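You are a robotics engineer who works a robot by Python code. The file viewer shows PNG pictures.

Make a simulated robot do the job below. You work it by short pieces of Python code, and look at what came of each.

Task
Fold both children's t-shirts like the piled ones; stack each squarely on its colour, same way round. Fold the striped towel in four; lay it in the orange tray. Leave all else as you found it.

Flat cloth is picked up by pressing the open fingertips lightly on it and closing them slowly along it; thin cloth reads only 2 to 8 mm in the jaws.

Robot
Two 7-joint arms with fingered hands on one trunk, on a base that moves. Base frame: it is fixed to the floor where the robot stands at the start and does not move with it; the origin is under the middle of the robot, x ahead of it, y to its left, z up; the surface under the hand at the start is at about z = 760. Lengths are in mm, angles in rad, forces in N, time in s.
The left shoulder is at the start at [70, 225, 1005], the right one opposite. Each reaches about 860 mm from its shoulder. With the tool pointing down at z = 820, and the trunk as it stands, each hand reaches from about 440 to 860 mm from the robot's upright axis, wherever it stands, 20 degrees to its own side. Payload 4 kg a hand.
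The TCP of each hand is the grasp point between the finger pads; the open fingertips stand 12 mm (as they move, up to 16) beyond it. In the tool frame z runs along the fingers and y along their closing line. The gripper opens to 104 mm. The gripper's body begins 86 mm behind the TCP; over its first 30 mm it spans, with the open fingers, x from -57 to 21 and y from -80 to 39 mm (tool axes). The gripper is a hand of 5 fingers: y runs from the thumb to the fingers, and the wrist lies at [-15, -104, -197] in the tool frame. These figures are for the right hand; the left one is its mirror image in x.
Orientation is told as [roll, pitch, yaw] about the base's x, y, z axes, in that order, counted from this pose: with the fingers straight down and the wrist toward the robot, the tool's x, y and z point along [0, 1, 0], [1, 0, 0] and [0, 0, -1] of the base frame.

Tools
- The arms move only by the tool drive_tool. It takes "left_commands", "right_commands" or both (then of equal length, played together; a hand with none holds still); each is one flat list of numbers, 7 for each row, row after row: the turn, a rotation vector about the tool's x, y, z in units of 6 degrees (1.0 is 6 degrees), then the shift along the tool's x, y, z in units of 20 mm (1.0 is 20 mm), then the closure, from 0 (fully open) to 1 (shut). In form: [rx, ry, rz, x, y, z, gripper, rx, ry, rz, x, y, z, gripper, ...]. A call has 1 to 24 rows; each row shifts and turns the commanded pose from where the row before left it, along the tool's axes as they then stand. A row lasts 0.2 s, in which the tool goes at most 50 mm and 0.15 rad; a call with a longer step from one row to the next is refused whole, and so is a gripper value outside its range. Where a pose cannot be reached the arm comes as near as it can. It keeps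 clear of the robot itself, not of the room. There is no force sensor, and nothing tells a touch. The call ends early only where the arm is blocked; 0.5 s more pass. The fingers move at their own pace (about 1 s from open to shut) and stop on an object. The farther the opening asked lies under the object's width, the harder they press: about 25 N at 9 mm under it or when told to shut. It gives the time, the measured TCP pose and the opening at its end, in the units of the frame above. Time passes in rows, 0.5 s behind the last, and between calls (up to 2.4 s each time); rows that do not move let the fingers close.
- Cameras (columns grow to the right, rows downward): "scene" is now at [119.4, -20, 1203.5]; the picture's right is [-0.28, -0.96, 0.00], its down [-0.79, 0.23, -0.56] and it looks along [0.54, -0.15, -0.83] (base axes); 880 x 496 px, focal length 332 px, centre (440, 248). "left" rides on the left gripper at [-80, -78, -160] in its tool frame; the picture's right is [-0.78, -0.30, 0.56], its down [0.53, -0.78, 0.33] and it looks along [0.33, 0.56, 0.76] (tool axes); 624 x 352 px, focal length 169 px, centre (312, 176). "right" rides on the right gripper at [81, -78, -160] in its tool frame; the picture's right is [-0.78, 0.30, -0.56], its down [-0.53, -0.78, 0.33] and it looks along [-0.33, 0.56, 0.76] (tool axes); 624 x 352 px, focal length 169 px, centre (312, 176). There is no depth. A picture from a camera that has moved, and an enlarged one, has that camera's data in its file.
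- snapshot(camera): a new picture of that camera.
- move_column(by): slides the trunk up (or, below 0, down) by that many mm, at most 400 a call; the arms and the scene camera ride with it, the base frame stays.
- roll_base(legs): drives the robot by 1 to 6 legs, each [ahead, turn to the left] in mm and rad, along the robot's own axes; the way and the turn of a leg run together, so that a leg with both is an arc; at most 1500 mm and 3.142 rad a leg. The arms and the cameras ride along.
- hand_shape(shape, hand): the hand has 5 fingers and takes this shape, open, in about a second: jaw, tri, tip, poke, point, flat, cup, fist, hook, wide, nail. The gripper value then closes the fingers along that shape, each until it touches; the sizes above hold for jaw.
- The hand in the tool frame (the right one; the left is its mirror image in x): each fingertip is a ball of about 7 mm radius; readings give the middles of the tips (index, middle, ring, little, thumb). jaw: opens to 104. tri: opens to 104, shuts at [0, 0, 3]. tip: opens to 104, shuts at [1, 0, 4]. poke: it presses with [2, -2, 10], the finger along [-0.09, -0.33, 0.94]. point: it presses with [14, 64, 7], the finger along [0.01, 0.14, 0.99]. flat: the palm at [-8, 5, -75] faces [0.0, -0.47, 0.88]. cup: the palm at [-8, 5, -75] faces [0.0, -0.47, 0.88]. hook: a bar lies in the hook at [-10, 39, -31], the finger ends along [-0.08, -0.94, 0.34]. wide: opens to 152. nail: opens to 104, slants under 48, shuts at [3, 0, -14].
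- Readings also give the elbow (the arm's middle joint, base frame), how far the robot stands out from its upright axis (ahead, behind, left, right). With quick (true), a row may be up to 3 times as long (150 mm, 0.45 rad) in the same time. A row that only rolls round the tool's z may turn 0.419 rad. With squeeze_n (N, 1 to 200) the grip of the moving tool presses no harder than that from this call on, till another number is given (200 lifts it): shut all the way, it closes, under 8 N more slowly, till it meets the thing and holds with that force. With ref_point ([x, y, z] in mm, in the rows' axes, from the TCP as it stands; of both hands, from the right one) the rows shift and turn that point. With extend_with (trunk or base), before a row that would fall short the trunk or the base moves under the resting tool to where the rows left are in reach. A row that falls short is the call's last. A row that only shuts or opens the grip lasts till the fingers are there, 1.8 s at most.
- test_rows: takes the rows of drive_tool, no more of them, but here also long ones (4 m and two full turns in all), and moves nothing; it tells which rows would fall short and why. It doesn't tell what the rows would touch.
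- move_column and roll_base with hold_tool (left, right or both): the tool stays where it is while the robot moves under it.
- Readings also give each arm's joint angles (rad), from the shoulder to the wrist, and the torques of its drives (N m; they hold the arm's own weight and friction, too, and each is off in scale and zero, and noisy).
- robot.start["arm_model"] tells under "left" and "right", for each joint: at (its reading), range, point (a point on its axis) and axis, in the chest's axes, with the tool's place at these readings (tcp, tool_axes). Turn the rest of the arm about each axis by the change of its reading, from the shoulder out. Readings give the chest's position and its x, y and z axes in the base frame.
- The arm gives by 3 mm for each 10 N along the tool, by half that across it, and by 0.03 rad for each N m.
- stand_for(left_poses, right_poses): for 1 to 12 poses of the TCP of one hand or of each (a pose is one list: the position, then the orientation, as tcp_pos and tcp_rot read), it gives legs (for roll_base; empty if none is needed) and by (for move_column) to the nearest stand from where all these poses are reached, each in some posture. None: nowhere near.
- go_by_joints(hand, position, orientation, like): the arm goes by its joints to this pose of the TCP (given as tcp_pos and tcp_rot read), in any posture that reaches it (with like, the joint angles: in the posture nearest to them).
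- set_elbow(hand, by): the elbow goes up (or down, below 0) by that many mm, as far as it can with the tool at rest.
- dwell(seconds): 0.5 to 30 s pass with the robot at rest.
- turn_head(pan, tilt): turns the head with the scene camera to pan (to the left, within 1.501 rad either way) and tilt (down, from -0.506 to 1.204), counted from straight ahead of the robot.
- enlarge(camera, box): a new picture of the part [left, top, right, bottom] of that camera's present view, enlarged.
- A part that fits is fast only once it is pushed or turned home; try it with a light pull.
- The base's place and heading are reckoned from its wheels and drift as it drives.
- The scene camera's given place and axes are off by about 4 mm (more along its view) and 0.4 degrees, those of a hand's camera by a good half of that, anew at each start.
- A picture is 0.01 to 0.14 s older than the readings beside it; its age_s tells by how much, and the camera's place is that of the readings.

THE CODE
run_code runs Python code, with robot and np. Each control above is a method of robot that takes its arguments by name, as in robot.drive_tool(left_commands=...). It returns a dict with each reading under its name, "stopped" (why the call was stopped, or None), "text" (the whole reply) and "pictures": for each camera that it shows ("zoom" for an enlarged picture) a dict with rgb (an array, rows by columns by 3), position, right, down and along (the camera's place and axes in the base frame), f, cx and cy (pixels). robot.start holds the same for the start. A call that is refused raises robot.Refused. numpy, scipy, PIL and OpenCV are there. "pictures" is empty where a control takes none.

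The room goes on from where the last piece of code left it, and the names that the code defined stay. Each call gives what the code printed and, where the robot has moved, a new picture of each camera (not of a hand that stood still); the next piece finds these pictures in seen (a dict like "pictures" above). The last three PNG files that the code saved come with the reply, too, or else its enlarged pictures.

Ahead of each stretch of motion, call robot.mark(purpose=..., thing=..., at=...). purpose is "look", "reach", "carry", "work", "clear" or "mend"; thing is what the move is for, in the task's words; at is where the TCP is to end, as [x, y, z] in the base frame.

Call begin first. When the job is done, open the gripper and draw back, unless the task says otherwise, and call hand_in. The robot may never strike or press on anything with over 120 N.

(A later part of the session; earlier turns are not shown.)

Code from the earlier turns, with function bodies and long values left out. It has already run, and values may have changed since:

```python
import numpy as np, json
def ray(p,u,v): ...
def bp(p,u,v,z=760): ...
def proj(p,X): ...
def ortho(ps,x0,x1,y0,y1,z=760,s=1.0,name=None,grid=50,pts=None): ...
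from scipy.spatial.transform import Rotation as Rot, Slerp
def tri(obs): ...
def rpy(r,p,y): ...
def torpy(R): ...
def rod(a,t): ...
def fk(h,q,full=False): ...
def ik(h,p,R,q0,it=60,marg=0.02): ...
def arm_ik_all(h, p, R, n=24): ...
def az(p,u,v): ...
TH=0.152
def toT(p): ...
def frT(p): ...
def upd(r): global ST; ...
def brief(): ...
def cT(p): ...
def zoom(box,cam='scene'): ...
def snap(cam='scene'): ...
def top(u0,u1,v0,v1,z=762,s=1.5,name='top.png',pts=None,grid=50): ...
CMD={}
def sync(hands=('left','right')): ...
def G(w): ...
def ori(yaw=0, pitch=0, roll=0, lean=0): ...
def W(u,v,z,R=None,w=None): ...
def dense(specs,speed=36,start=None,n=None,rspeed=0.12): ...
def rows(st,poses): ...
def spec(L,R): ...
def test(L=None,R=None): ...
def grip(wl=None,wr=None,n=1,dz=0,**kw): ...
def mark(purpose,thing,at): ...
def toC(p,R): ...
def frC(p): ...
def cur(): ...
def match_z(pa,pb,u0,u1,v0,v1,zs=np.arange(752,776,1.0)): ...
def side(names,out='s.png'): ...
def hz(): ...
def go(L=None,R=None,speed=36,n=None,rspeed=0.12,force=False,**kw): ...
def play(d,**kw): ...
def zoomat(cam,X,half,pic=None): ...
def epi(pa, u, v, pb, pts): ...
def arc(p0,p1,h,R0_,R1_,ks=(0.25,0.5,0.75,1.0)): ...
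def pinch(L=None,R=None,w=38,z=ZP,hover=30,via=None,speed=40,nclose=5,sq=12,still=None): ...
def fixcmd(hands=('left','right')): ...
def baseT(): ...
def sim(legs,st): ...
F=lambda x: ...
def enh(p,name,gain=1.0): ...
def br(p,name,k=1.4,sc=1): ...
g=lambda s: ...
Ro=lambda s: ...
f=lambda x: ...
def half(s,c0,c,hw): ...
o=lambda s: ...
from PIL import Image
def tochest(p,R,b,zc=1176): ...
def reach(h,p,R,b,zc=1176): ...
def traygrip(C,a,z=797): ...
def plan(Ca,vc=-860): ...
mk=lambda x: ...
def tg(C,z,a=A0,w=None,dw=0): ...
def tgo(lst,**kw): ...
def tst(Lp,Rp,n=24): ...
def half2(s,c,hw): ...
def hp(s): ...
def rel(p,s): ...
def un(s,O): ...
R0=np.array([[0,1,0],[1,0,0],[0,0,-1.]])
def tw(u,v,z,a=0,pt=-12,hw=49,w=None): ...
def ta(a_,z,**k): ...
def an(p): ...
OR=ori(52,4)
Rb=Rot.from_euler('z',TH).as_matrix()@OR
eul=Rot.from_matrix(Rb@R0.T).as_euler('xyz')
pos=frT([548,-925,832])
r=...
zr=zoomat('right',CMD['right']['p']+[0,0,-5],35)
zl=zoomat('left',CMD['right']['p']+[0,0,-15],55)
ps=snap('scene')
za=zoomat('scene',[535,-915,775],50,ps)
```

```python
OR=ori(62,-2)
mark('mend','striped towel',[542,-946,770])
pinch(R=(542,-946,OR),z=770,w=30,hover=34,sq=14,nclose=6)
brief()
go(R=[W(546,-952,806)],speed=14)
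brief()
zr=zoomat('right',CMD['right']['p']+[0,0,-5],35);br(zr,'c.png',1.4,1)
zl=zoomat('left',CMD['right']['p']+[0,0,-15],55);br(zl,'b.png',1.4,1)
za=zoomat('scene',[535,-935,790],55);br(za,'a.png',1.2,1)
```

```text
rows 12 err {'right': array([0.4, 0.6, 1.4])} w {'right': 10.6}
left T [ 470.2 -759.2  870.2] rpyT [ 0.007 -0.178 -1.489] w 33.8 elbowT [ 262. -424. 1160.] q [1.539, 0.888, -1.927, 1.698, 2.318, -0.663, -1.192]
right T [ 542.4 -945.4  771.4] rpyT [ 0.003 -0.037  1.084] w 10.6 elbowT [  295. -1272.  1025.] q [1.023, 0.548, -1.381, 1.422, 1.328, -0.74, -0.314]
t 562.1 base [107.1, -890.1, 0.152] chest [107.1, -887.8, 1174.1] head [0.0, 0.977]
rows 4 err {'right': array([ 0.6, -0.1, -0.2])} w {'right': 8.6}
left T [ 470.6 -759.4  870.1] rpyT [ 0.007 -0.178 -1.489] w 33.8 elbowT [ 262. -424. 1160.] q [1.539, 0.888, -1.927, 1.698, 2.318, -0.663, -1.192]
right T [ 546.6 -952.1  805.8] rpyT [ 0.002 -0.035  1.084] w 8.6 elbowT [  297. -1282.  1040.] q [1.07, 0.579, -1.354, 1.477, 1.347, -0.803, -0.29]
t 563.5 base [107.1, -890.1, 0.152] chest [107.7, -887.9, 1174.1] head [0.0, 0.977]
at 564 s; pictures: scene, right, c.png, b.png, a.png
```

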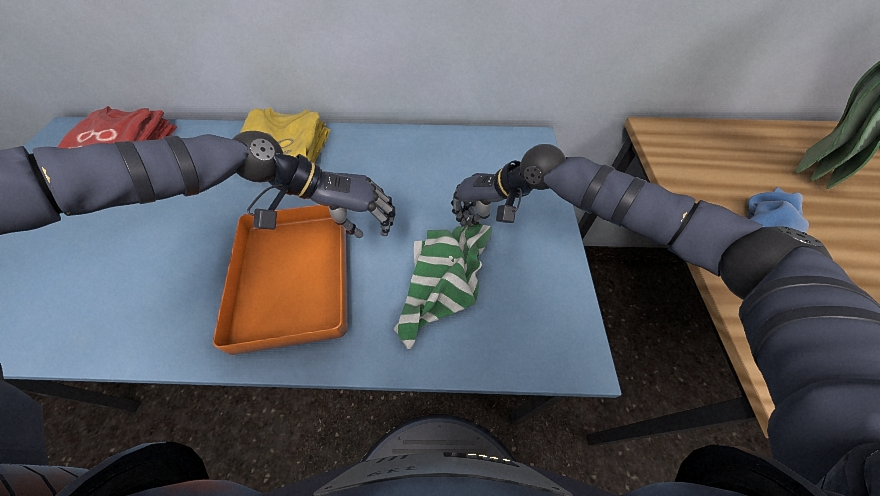

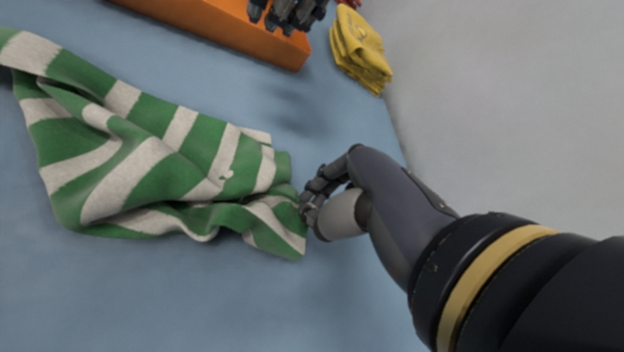

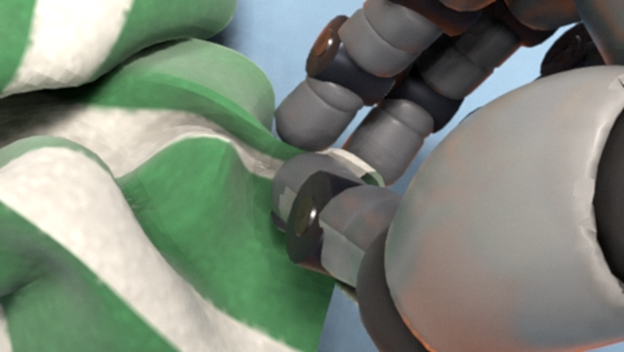

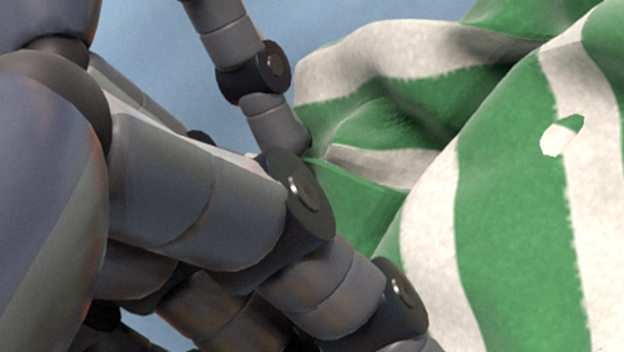

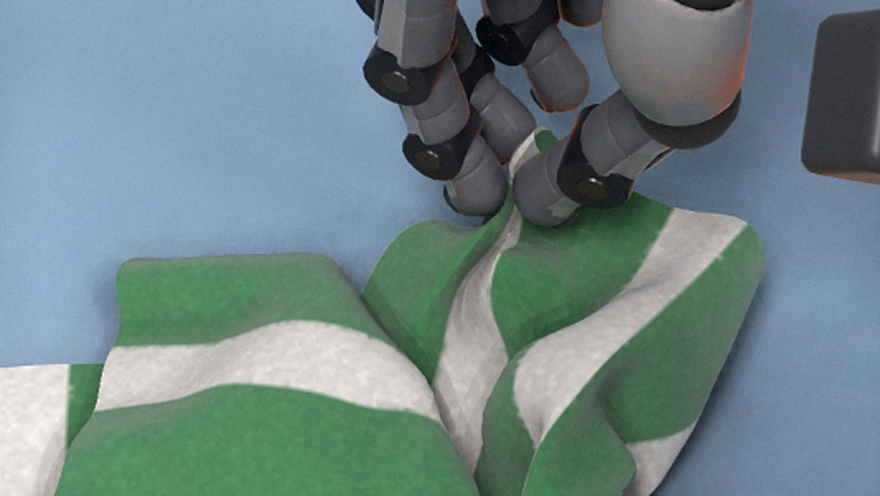

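```python
mark('mend','striped towel',[560,-1015,890])
go(R=[W(552,-985,855,ori(68,-6)),W(556,-1018,892,ori(75,-12))],speed=20)
brief()
top(240,640,-1080,-760,764,2.4,grid=20)
zl=zoomat('left',[500,-860,770],60);br(zl,'b.png',1.4,1)
```

```text
rows 7 err {'right': array([ 0.7,  0.6, -0.1])} w {'right': 8.6}
left T [ 470.5 -759.4  870. ] rpyT [ 0.007 -0.178 -1.489] w 33.8 elbowT [ 262. -424. 1160.] q [1.539, 0.888, -1.927, 1.698, 2.318, -0.663, -1.192]
right T [  556.7 -1017.4   891.9] rpyT [-0.002 -0.209  1.309] w 8.6 elbowT [  273. -1329.  1062.] q [1.084, 0.747, -1.155, 1.456, 1.826, -0.96, -0.866]
t 565.4 base [107.1, -890.1, 0.152] chest [107.7, -888.0, 1174.1] head [0.0, 0.977]
at 566 s; pictures: scene, right, top.png, b.png
```

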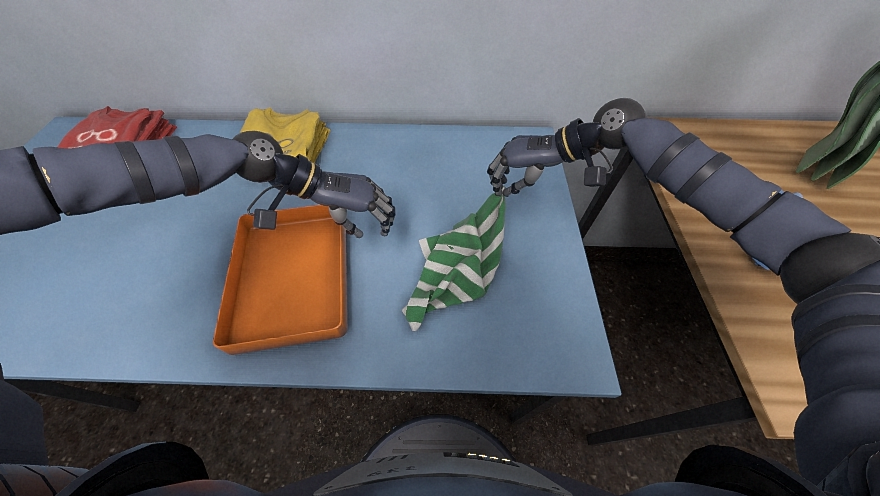

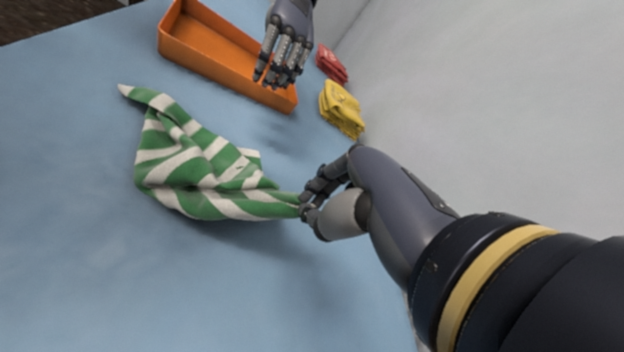

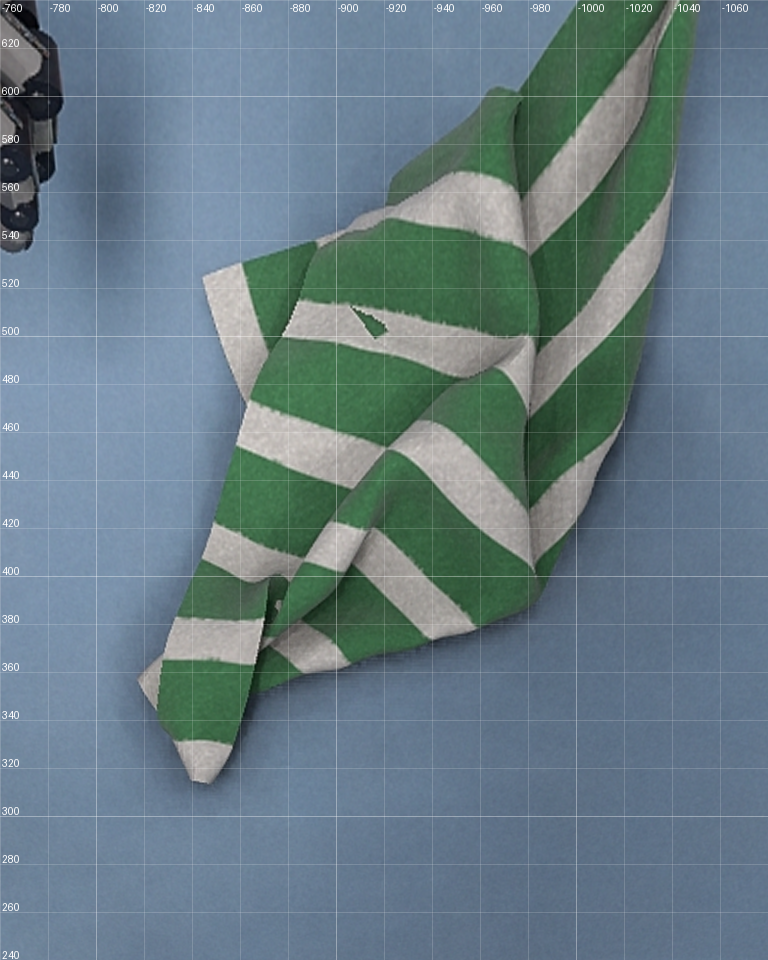

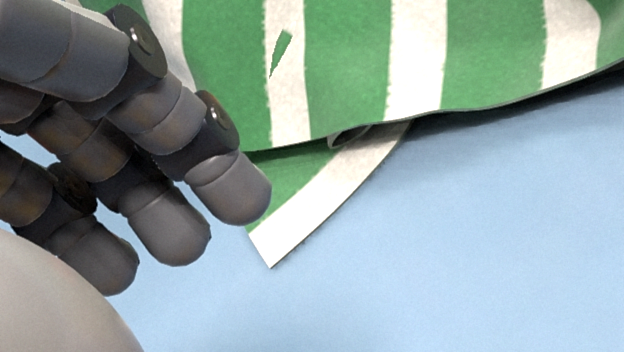

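```python
OL=ori(-72,-3)
mark('mend','striped towel',[517,-859,770])
pinch(L=(517,-859,OL),z=770,w=29,hover=30,sq=14,nclose=7,still={'left':'fingers'})
brief();hz();Image.open('hz.png').save('a.png')
go(L=[W(528,-858,808)],speed=14)
brief()
zl=zoomat('left',CMD['left']['p']+[0,0,-10],40);br(zl,'b.png',1.4,1)
zr=zoomat('right',CMD['left']['p']+[0,0,-15],55);br(zr,'c.png',1.4,1)
```

```text
rows 14 err {'left': array([1.1, 0.4, 0.8])} w {'left': 10.1}
left T [ 521.7 -869.5  771.4] rpyT [ 0.005 -0.056 -1.26 ] w 10.1 elbowT [ 348. -551. 1140.] q [1.492, 0.412, -2.147, 1.412, 2.122, -0.314, -0.702]
right T [  556.4 -1017.8   892.1] rpyT [ 0.    -0.209  1.307] w 8.6 elbowT [  272. -1328.  1062.] q [1.082, 0.747, -1.154, 1.456, 1.824, -0.962, -0.866]
t 568.8 base [107.1, -890.1, 0.152] chest [107.6, -888.1, 1174.8] head [0.0, 0.977]
rows 4 err {'left': array([0.8, 0.4, 1. ])} w {'left': 6.1}
left T [ 528.8 -857.6  809. ] rpyT [ 0.005 -0.056 -1.26 ] w 6.1 elbowT [ 344. -537. 1166.] q [1.576, 0.456, -2.145, 1.463, 2.161, -0.363, -0.707]
right T [  556.4 -1017.8   892. ] rpyT [ 0.    -0.209  1.307] w 8.6 elbowT [  272. -1328.  1063.] q [1.082, 0.745, -1.154, 1.454, 1.824, -0.96, -0.866]
t 570.2 base [107.1, -890.1, 0.152] chest [107.8, -888.0, 1175.1] head [0.0, 0.977]
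at 570 s; pictures: scene, left, a.png, b.png, c.png
```

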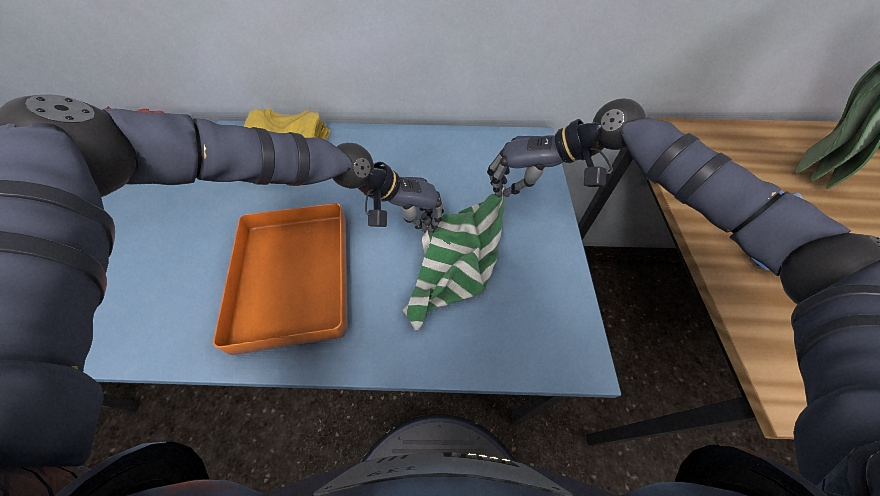

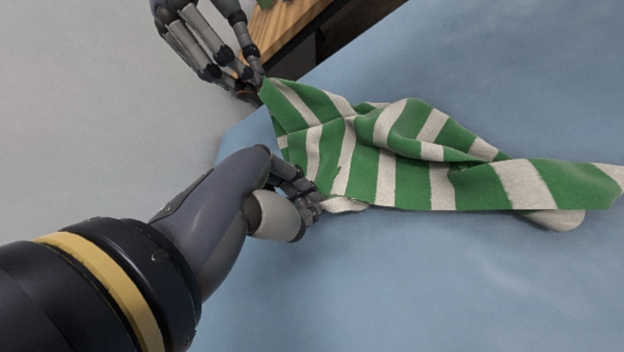

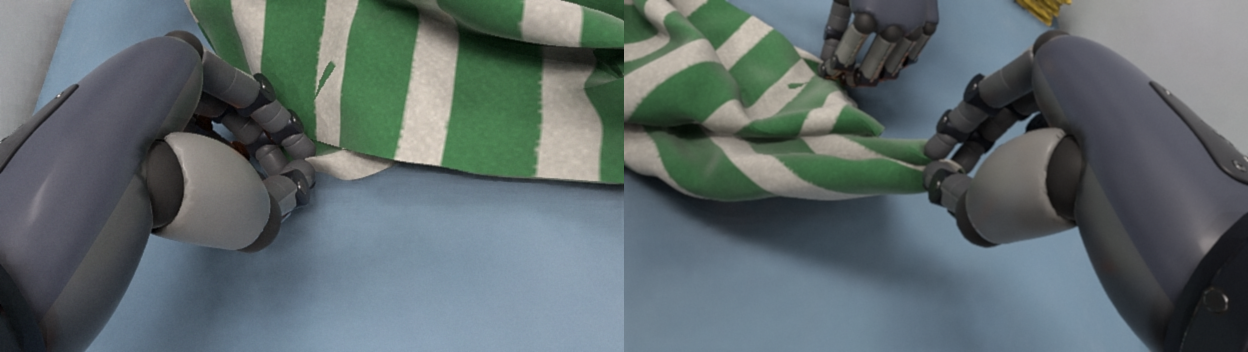

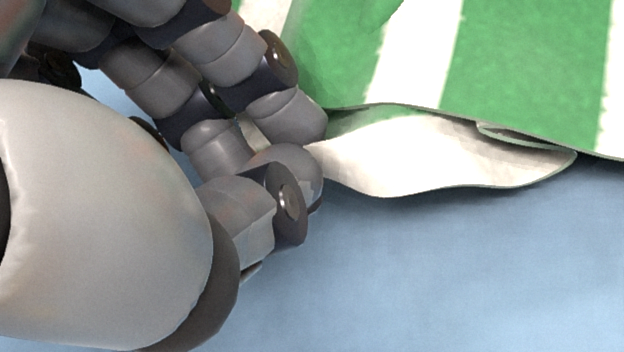

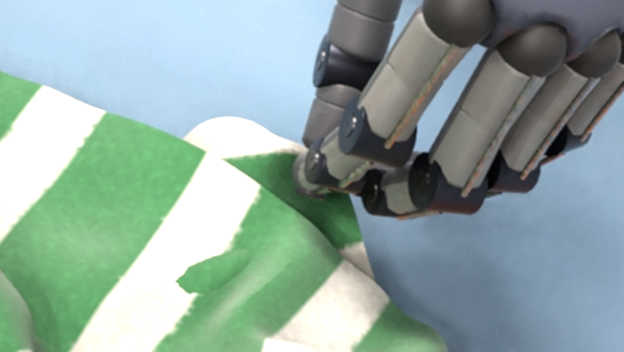

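```python
mark('mend','striped towel',[500,-822,1185])
c=-935
def pw(u,z,lean=0,hw=113,pt=-18,yw=80,c=-935,w=None): return W(u,c+hw,z,ori(-yw,pt,0,lean),w),W(u,c-hw,z,ori(yw,pt,0,lean),w)
up=[(W(535,-840,875,ori(-76,-10,0,-8)),W(545,-1035,905,ori(78,-15,0,-8))),pw(520,980,-22,110),pw(505,1090,-32),pw(500,1190,-35)]
tgo(up,speed=26)
r=robot.dwell(seconds=0.5);upd(r)
brief();hz()
```

```text
rows 16 err {'left': array([-0.5,  1.1,  0.3]), 'right': array([ 0.6,  0.8, -0.3])} w {'left': 3.6, 'right': 8.6}
left T [ 499.4 -821.3 1190.1] rpyT [ 0.648 -0.354 -1.616] w 3.6 elbowT [ 216. -411. 1284.] q [2.154, 0.948, -1.843, 1.986, 2.096, -0.464, -0.812]
right T [  500.6 -1047.2  1189.5] rpyT [-0.644 -0.356  1.616] w 8.6 elbowT [  217. -1398.  1147.] q [1.339, 1.058, -0.824, 1.946, 1.885, -0.962, -0.857]
t 574.4 base [107.1, -890.1, 0.152] chest [107.7, -888.0, 1174.0] head [0.0, 0.977]
at 575 s; pictures: scene, right, left, hz.png
```

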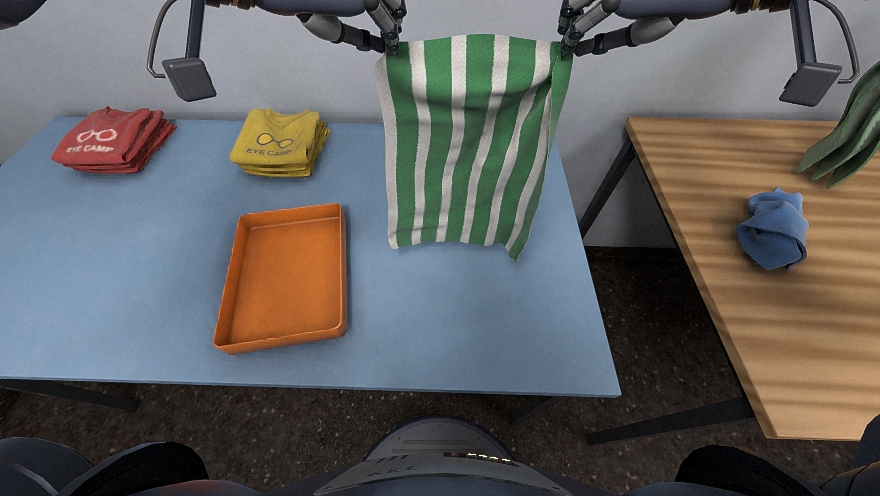

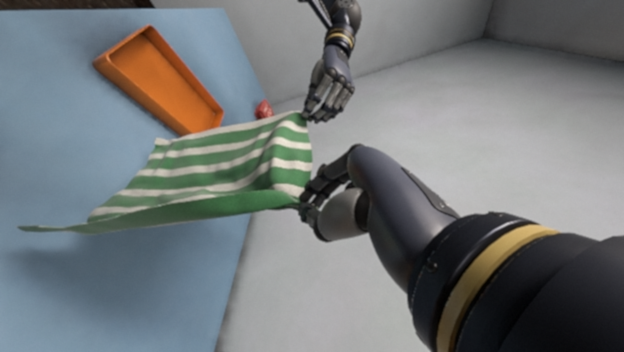

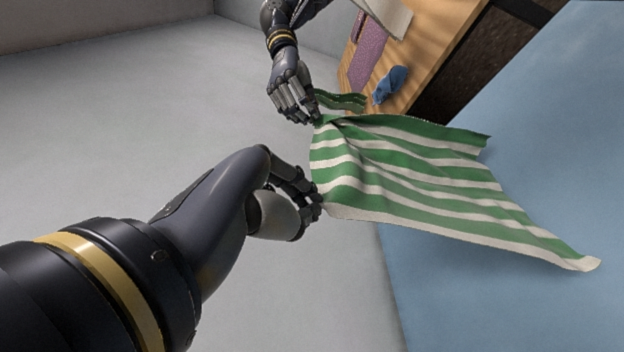

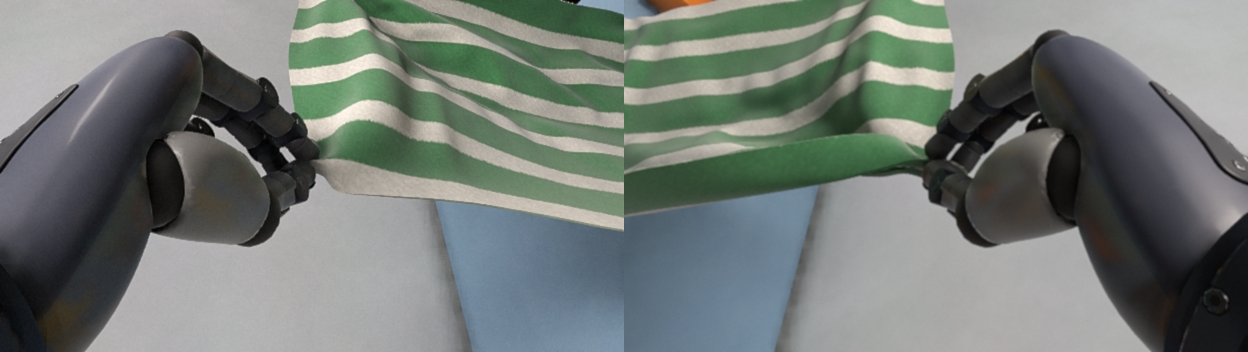

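```python
ps=snap('scene');pl=snap('left');pr=snap('right')
za=zoom([360,10,620,280]);br(za,'a.png',1.4,1)
zb=zoom([510,20,610,130]);br(zb,'b.png',1.5,1)
zl=zoomat('left',[490,-1040,1100],110,pl);br(zl,'c.png',1.5,1)
print('bottom right',tri([(ps,515,261),(pr,19,228),(pl,490,136)]))
print('bottom left',tri([(ps,391,248),(pl,600,264)]))
```

```text
bottom right (array([  432.8, -1039.7,   819.4]), array([2.9, 1.6, 2.2]))
bottom left (array([ 463.5, -792.9,  820.8]), array([1.6, 1.6]))
at 578 s; pictures: a.png, b.png, c.png
```

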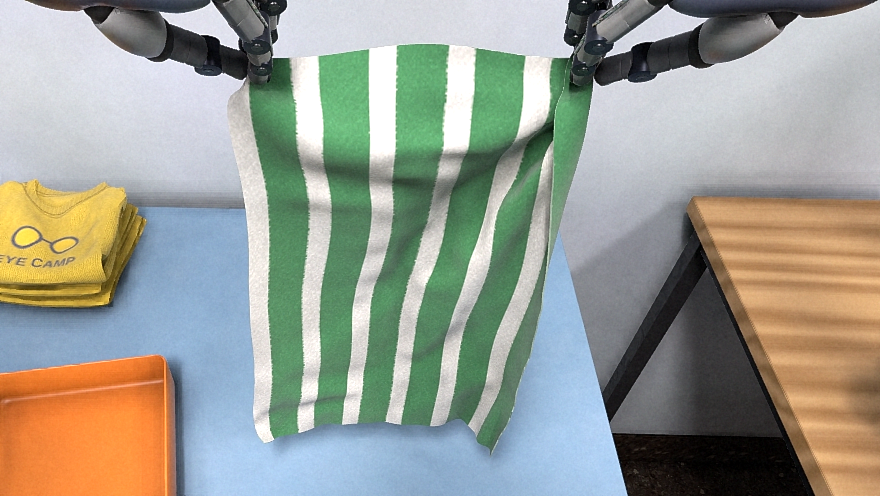

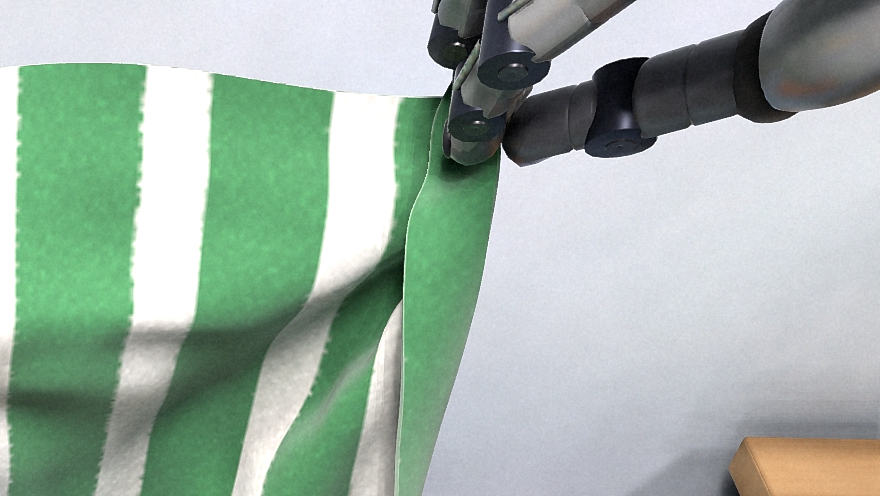

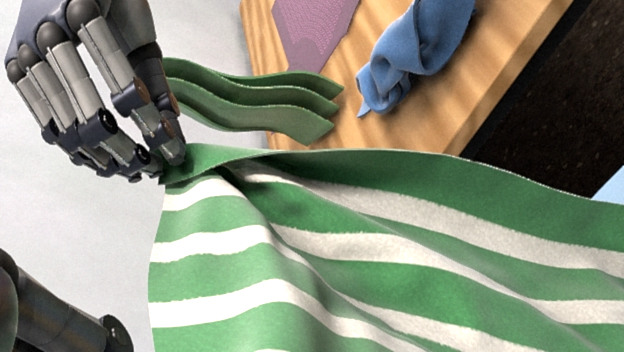

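```python
c=-940
layf=[pw(410,1192,-26,114,c=c),pw(340,1160,-14,114,c=c),pw(365,1085,-16,114,c=c),pw(455,965,-22,115,c=c),pw(560,860,-26,115,c=c),pw(630,805,-26,115,c=c),pw(662,784,-26,115,c=c)]
tst([x[0] for x in layf],[x[1] for x in layf])
```

```text
20 every row is in reach
left
at 578 s; pictures: scene
```

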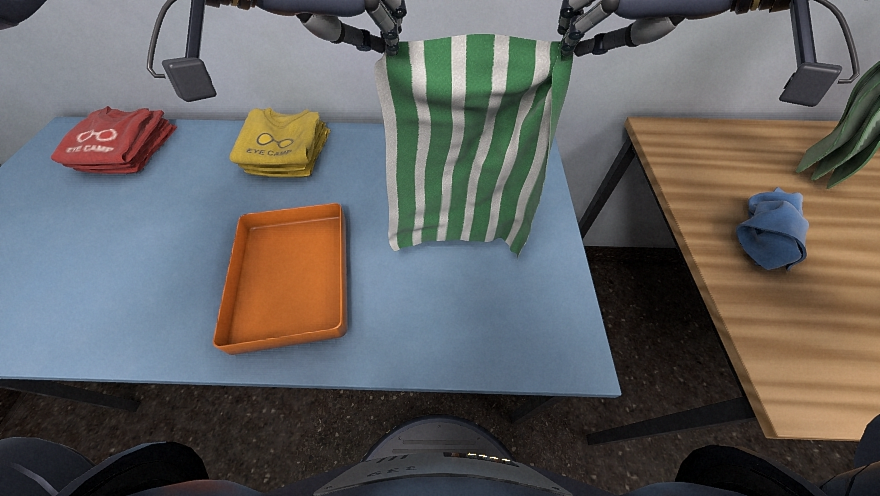

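```python
layf=[pw(400,1192,-22,114,c=c),pw(305,1175,-4,114,c=c),pw(292,1135,0,114,c=c),pw(335,1065,-6,114,c=c),pw(440,950,-18,115,c=c),pw(555,855,-26,115,c=c),pw(640,803,-30,115,c=c),pw(680,785,-32,115,c=c)]
tst([x[0] for x in layf],[x[1] for x in layf])
```

```text
23 every row is in reach
left
at 578 s; pictures: scene
```

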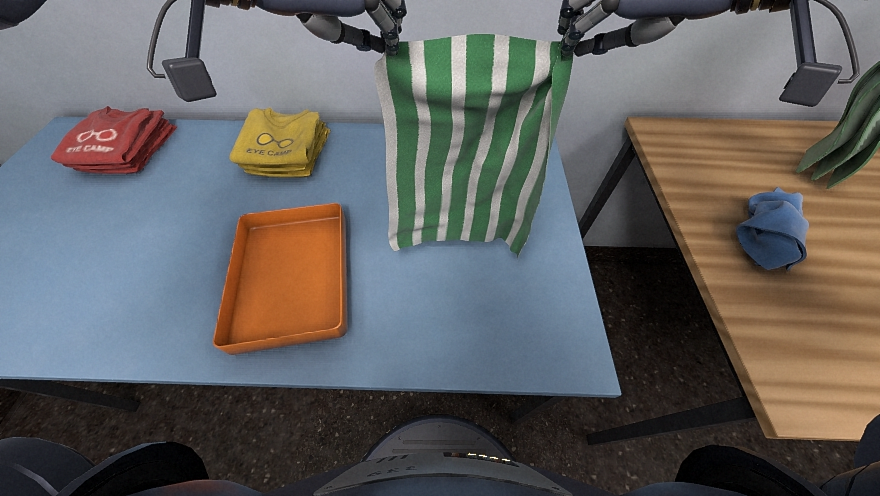

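```python
mark('mend','striped towel',[680,-825,785])
tgo(layf,speed=28)
brief();hz()
top(220,740,-1140,-740,762,1.9,grid=20)
```

```text
rows 29 err {'left': array([ 0.4, -0.1,  1. ]), 'right': array([0.1, 0.8, 0.5])} w {'left': 3.4, 'right': 8.6}
left T [ 680.4 -825.1  786. ] rpyT [ 0.593 -0.358 -1.601] w 3.4 elbowT [ 305. -571. 1002.] q [0.969, 0.351, -1.145, 0.782, 2.265, -0.686, -2.089]
right T [  680.1 -1054.2   785.5] rpyT [-0.59  -0.356  1.595] w 8.6 elbowT [  289. -1245.   993.] q [0.894, 0.443, -0.88, 0.733, 2.122, -0.897, -2.136]
t 585.0 base [107.1, -890.1, 0.152] chest [107.4, -888.1, 1174.1] head [0.0, 0.977]
at 585 s; pictures: scene, right, left, hz.png, top.png
```

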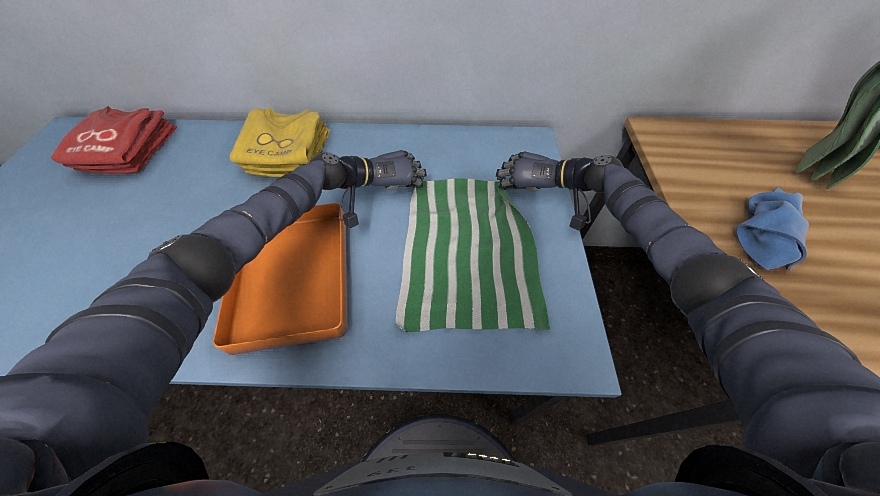

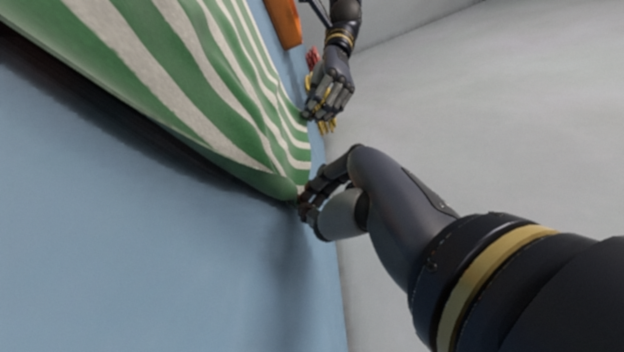

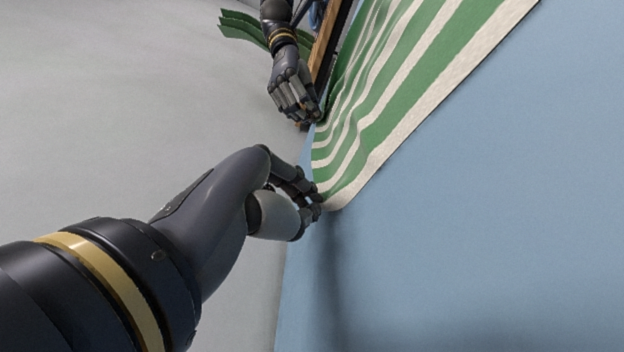

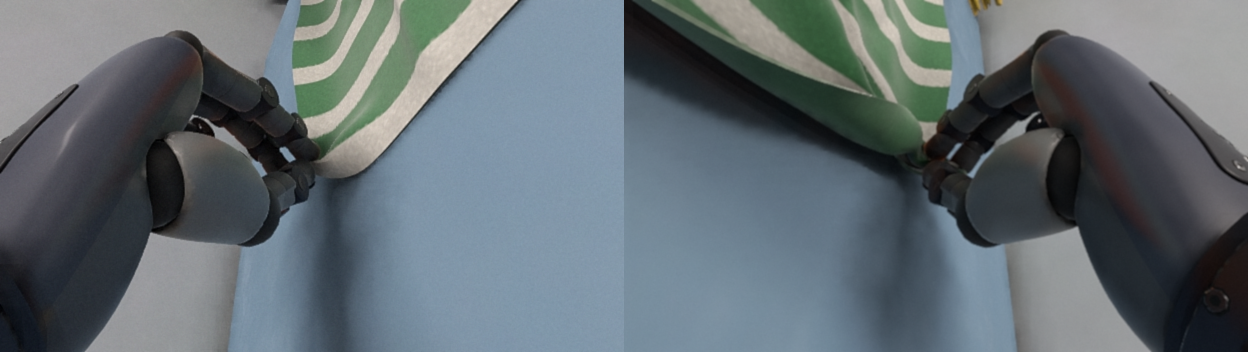

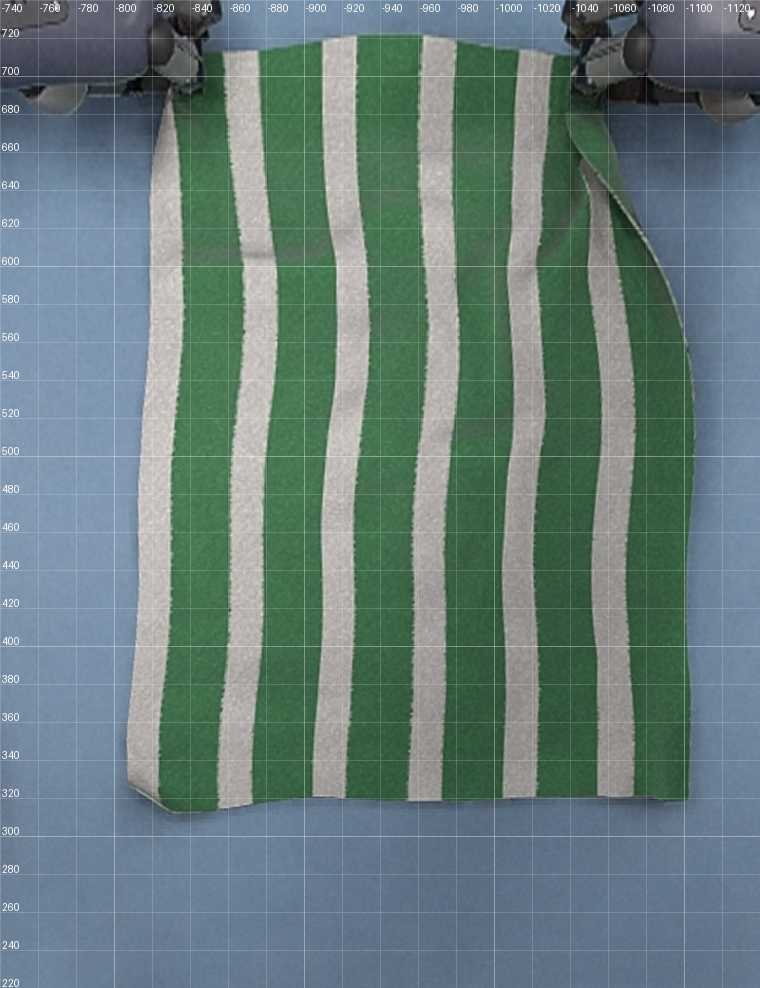

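```python
mark('mend','striped towel',[660,-790,840])
go(L=[W(680,-820,786,w=20),W(679,-812,790,w=24),W(674,-800,806),W(668,-795,820),W(650,-790,845,ori(-80,-14,0,-24))],
   R=[W(680,-1061,783,ori(80,-12,0,-32),18),W(679,-1082,780,ori(80,-6,0,-32),18),W(678,-1106,779),W(672,-1128,795),W(650,-1125,845,ori(80,-12,0,-24),24)],speed=14)
brief();hz()
top(280,780,-1160,-760,762,1.9,grid=20)
```

```text
rows 12 err {'left': array([-0.3,  0. ,  0.1]), 'right': array([ 0.6, -0.2, -0.3])} w {'left': 23.0, 'right': 24.3}
left T [ 649.7 -790.   845.1] rpyT [ 0.433 -0.291 -1.517] w 23.0 elbowT [ 303. -502. 1062.] q [1.155, 0.585, -1.403, 1.127, 2.192, -0.63, -1.618]
right T [  650.6 -1125.2   844.7] rpyT [-0.424 -0.263  1.496] w 24.3 elbowT [  268. -1320.  1039.] q [0.99, 0.709, -1.028, 1.025, 2.056, -0.929, -1.735]
t 588.0 base [107.1, -890.1, 0.152] chest [107.8, -888.1, 1174.4] head [0.0, 0.977]
at 588 s; pictures: scene, right, left, hz.png, top.png
```

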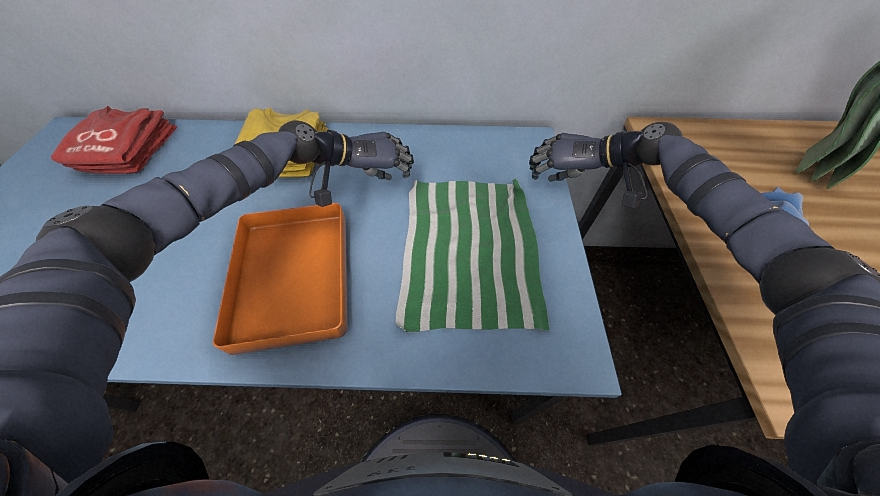

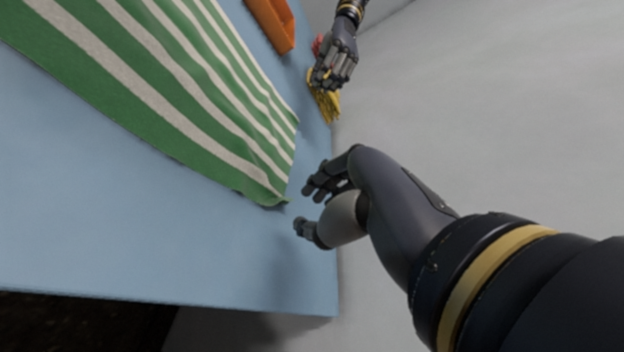

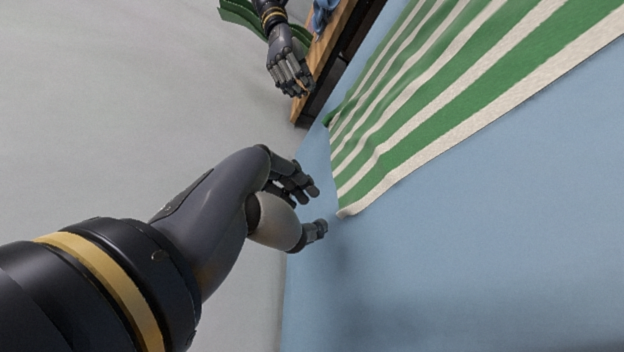

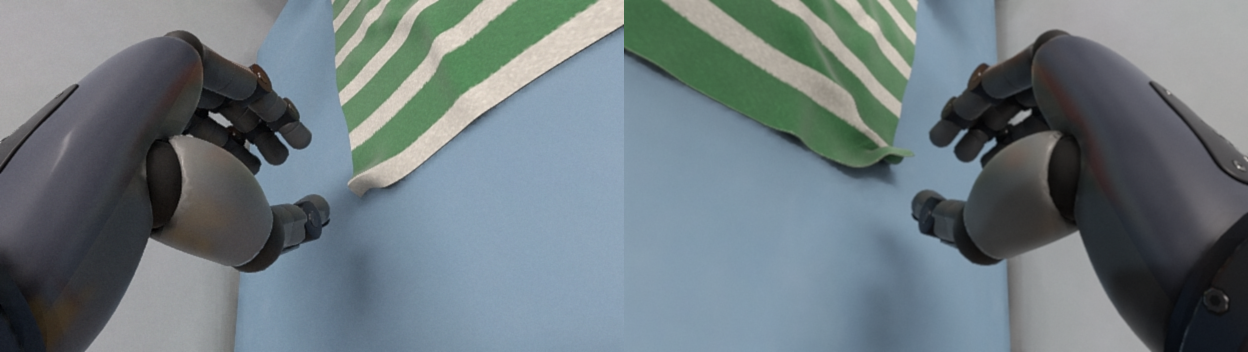

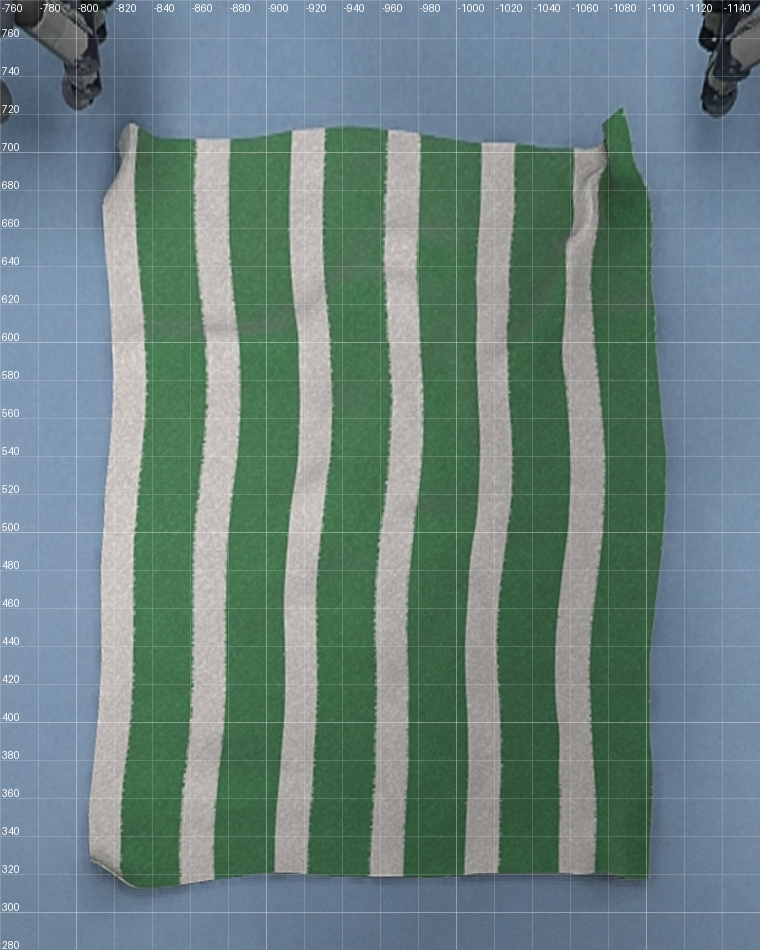

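```python
mark('mend','striped towel',[696,-1112,776])
OL=ori(-80,-3,0,-30);OR=ori(80,-3,0,-30)
go(L=[W(690,-826,805,OL,0),W(695,-825,773.5),W(695,-825,773.5),W(695,-825,773.5),W(695,-825,773.5)],
   R=[W(680,-1055,815,OR,0),W(684,-1048,777),W(689,-1072,775.5),W(694,-1094,775),W(698,-1116,776)],speed=16)
brief()
mark('reach','striped towel',[338,-835,772])
go(L=[W(680,-825,810),W(560,-800,860,ori(-70,-8,0,-10),30)],R=[W(685,-1122,810),W(560,-1120,860,ori(70,-8,0,-10),30)],speed=36)
brief()
top(280,780,-1160,-760,762,1.9,grid=20)
za=zoomat('scene',[335,-830,768],35);br(za,'a.png',1.1,1)
zr=zoomat('right',[690,-1085,768],45);br(zr,'b.png',1.3,1)
```

```text
rows 13 err {'left': array([0.3, 0.4, 0.5]), 'right': array([-0.3,  0.4,  0.2])} w {'left': 0.0, 'right': 0.0}
left T [ 695.3 -824.6  774. ] rpyT [ 0.524 -0.133 -1.445] w 0.0 elbowT [ 330. -583. 1039.] q [1.127, 0.319, -1.471, 0.812, 2.025, -0.487, -1.604]
right T [  697.7 -1115.6   776.2] rpyT [-0.52  -0.136  1.443] w 0.0 elbowT [  298. -1259.  1018.] q [0.984, 0.494, -1.019, 0.723, 1.93, -0.808, -1.894]
t 591.0 base [107.1, -890.1, 0.152] chest [107.6, -888.0, 1174.8] head [0.0, 0.977]
rows 6 err {'left': array([-0.1,  0.5,  0.2]), 'right': array([-0.5,  0.2, -0.3])} w {'left': 27.2, 'right': 28.7}
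left T [ 559.9 -799.5  860.2] rpyT [ 0.173 -0.199 -1.252] w 27.2 elbowT [ 298. -464. 1149.] q [1.501, 0.724, -1.908, 1.585, 1.925, -0.368, -0.744]
right T [  559.5 -1119.8   859.7] rpyT [-0.169 -0.194  1.249] w 28.7 elbowT [  220. -1380.  1075.] q [1.023, 0.972, -1.211, 1.513, 1.887, -0.778, -1.073]
t 593.2 base [107.1, -890.1, 0.152] chest [107.6, -888.1, 1174.2] head [0.0, 0.977]
at 593 s; pictures: scene, right, left, top.png, a.png, b.png
```

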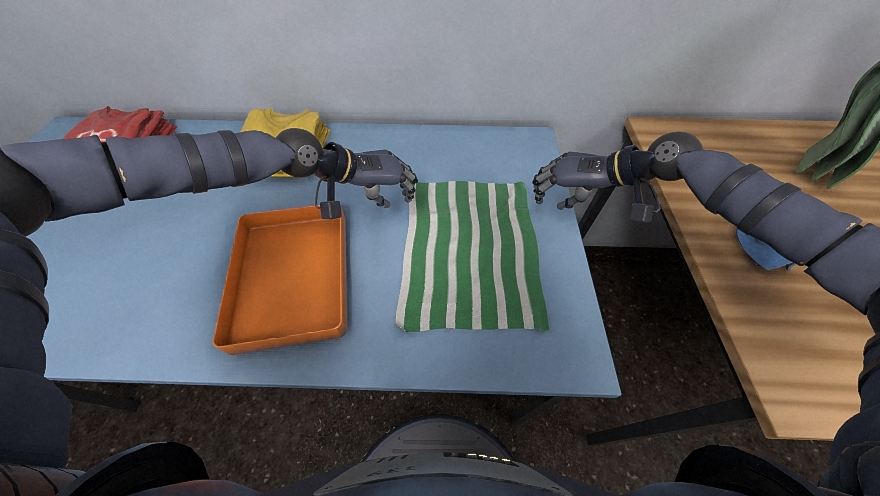

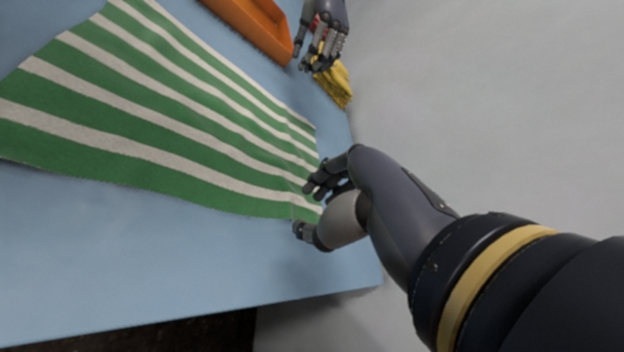

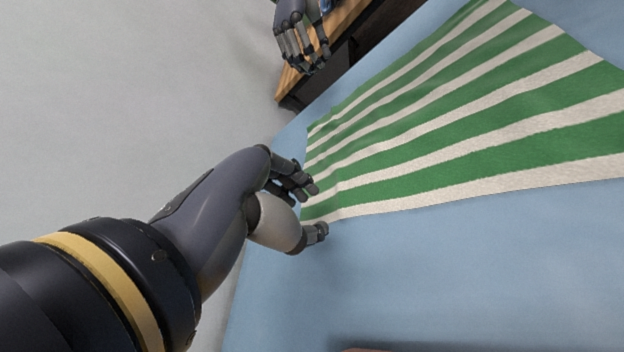

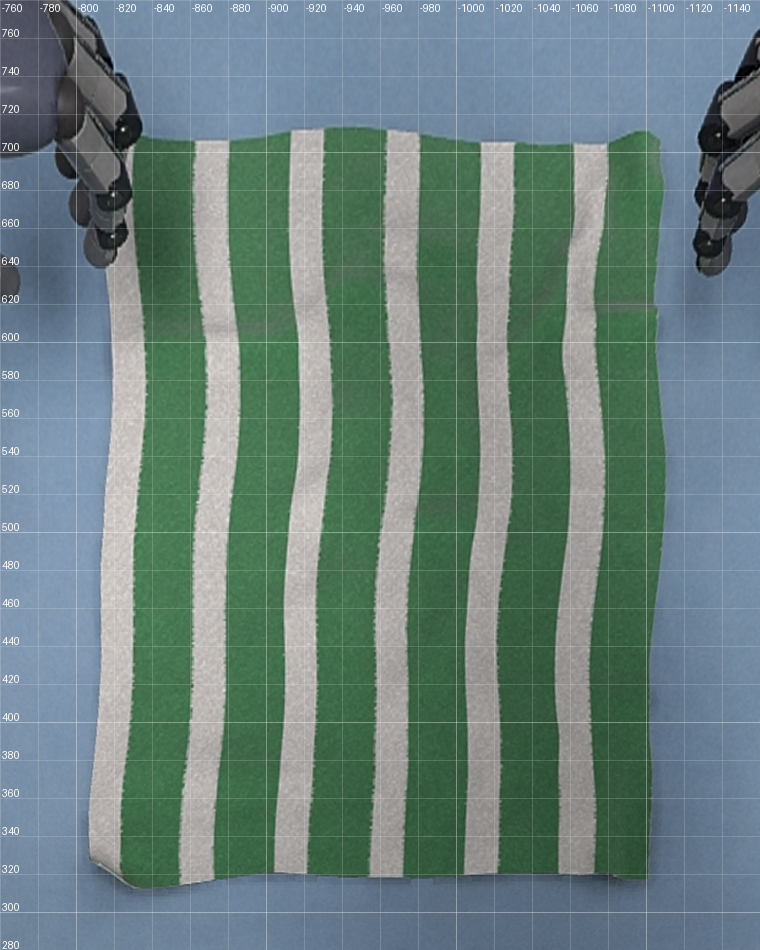

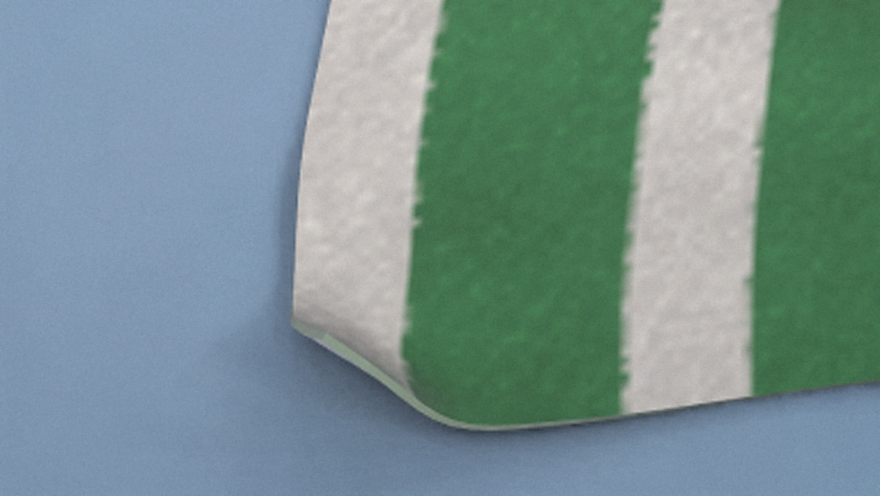

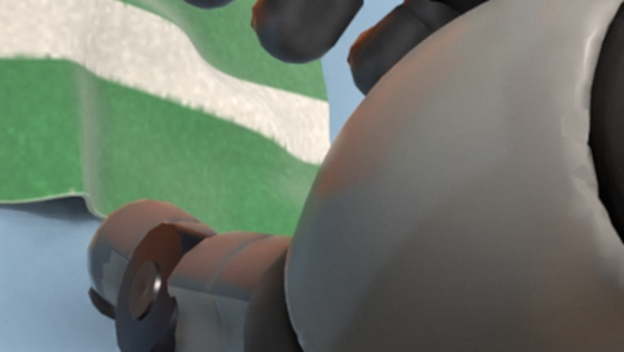

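```python
P5=snap('scene')
mark('reach','striped towel',[332,-830,772])
r=robot.roll_base(legs=[[55,0]]);upd(r);print(r['stopped'])
r=robot.dwell(seconds=0.5);upd(r);sync();print(baseT());brief()
top(240,780,-1160,-440,762,1.4,grid=20)
```

```text
None
[ 2.74923083e+01 -8.90429207e+02  6.00000000e-03]
left T [ 614.7 -799.2  860.4] rpyT [ 0.173 -0.199 -1.253] w 27.2 elbowT [ 353. -463. 1149.] q [1.499, 0.723, -1.906, 1.583, 1.927, -0.368, -0.745]
right T [  614.5 -1119.3   860. ] rpyT [-0.169 -0.195  1.249] w 28.7 elbowT [  275. -1380.  1075.] q [1.025, 0.97, -1.211, 1.511, 1.887, -0.778, -1.075]
t 595.3 base [162.0, -876.0, 0.158] chest [161.5, -879.6, 1174.2] head [0.0, 0.977]
at 595 s; pictures: scene, right, left, top.png
```

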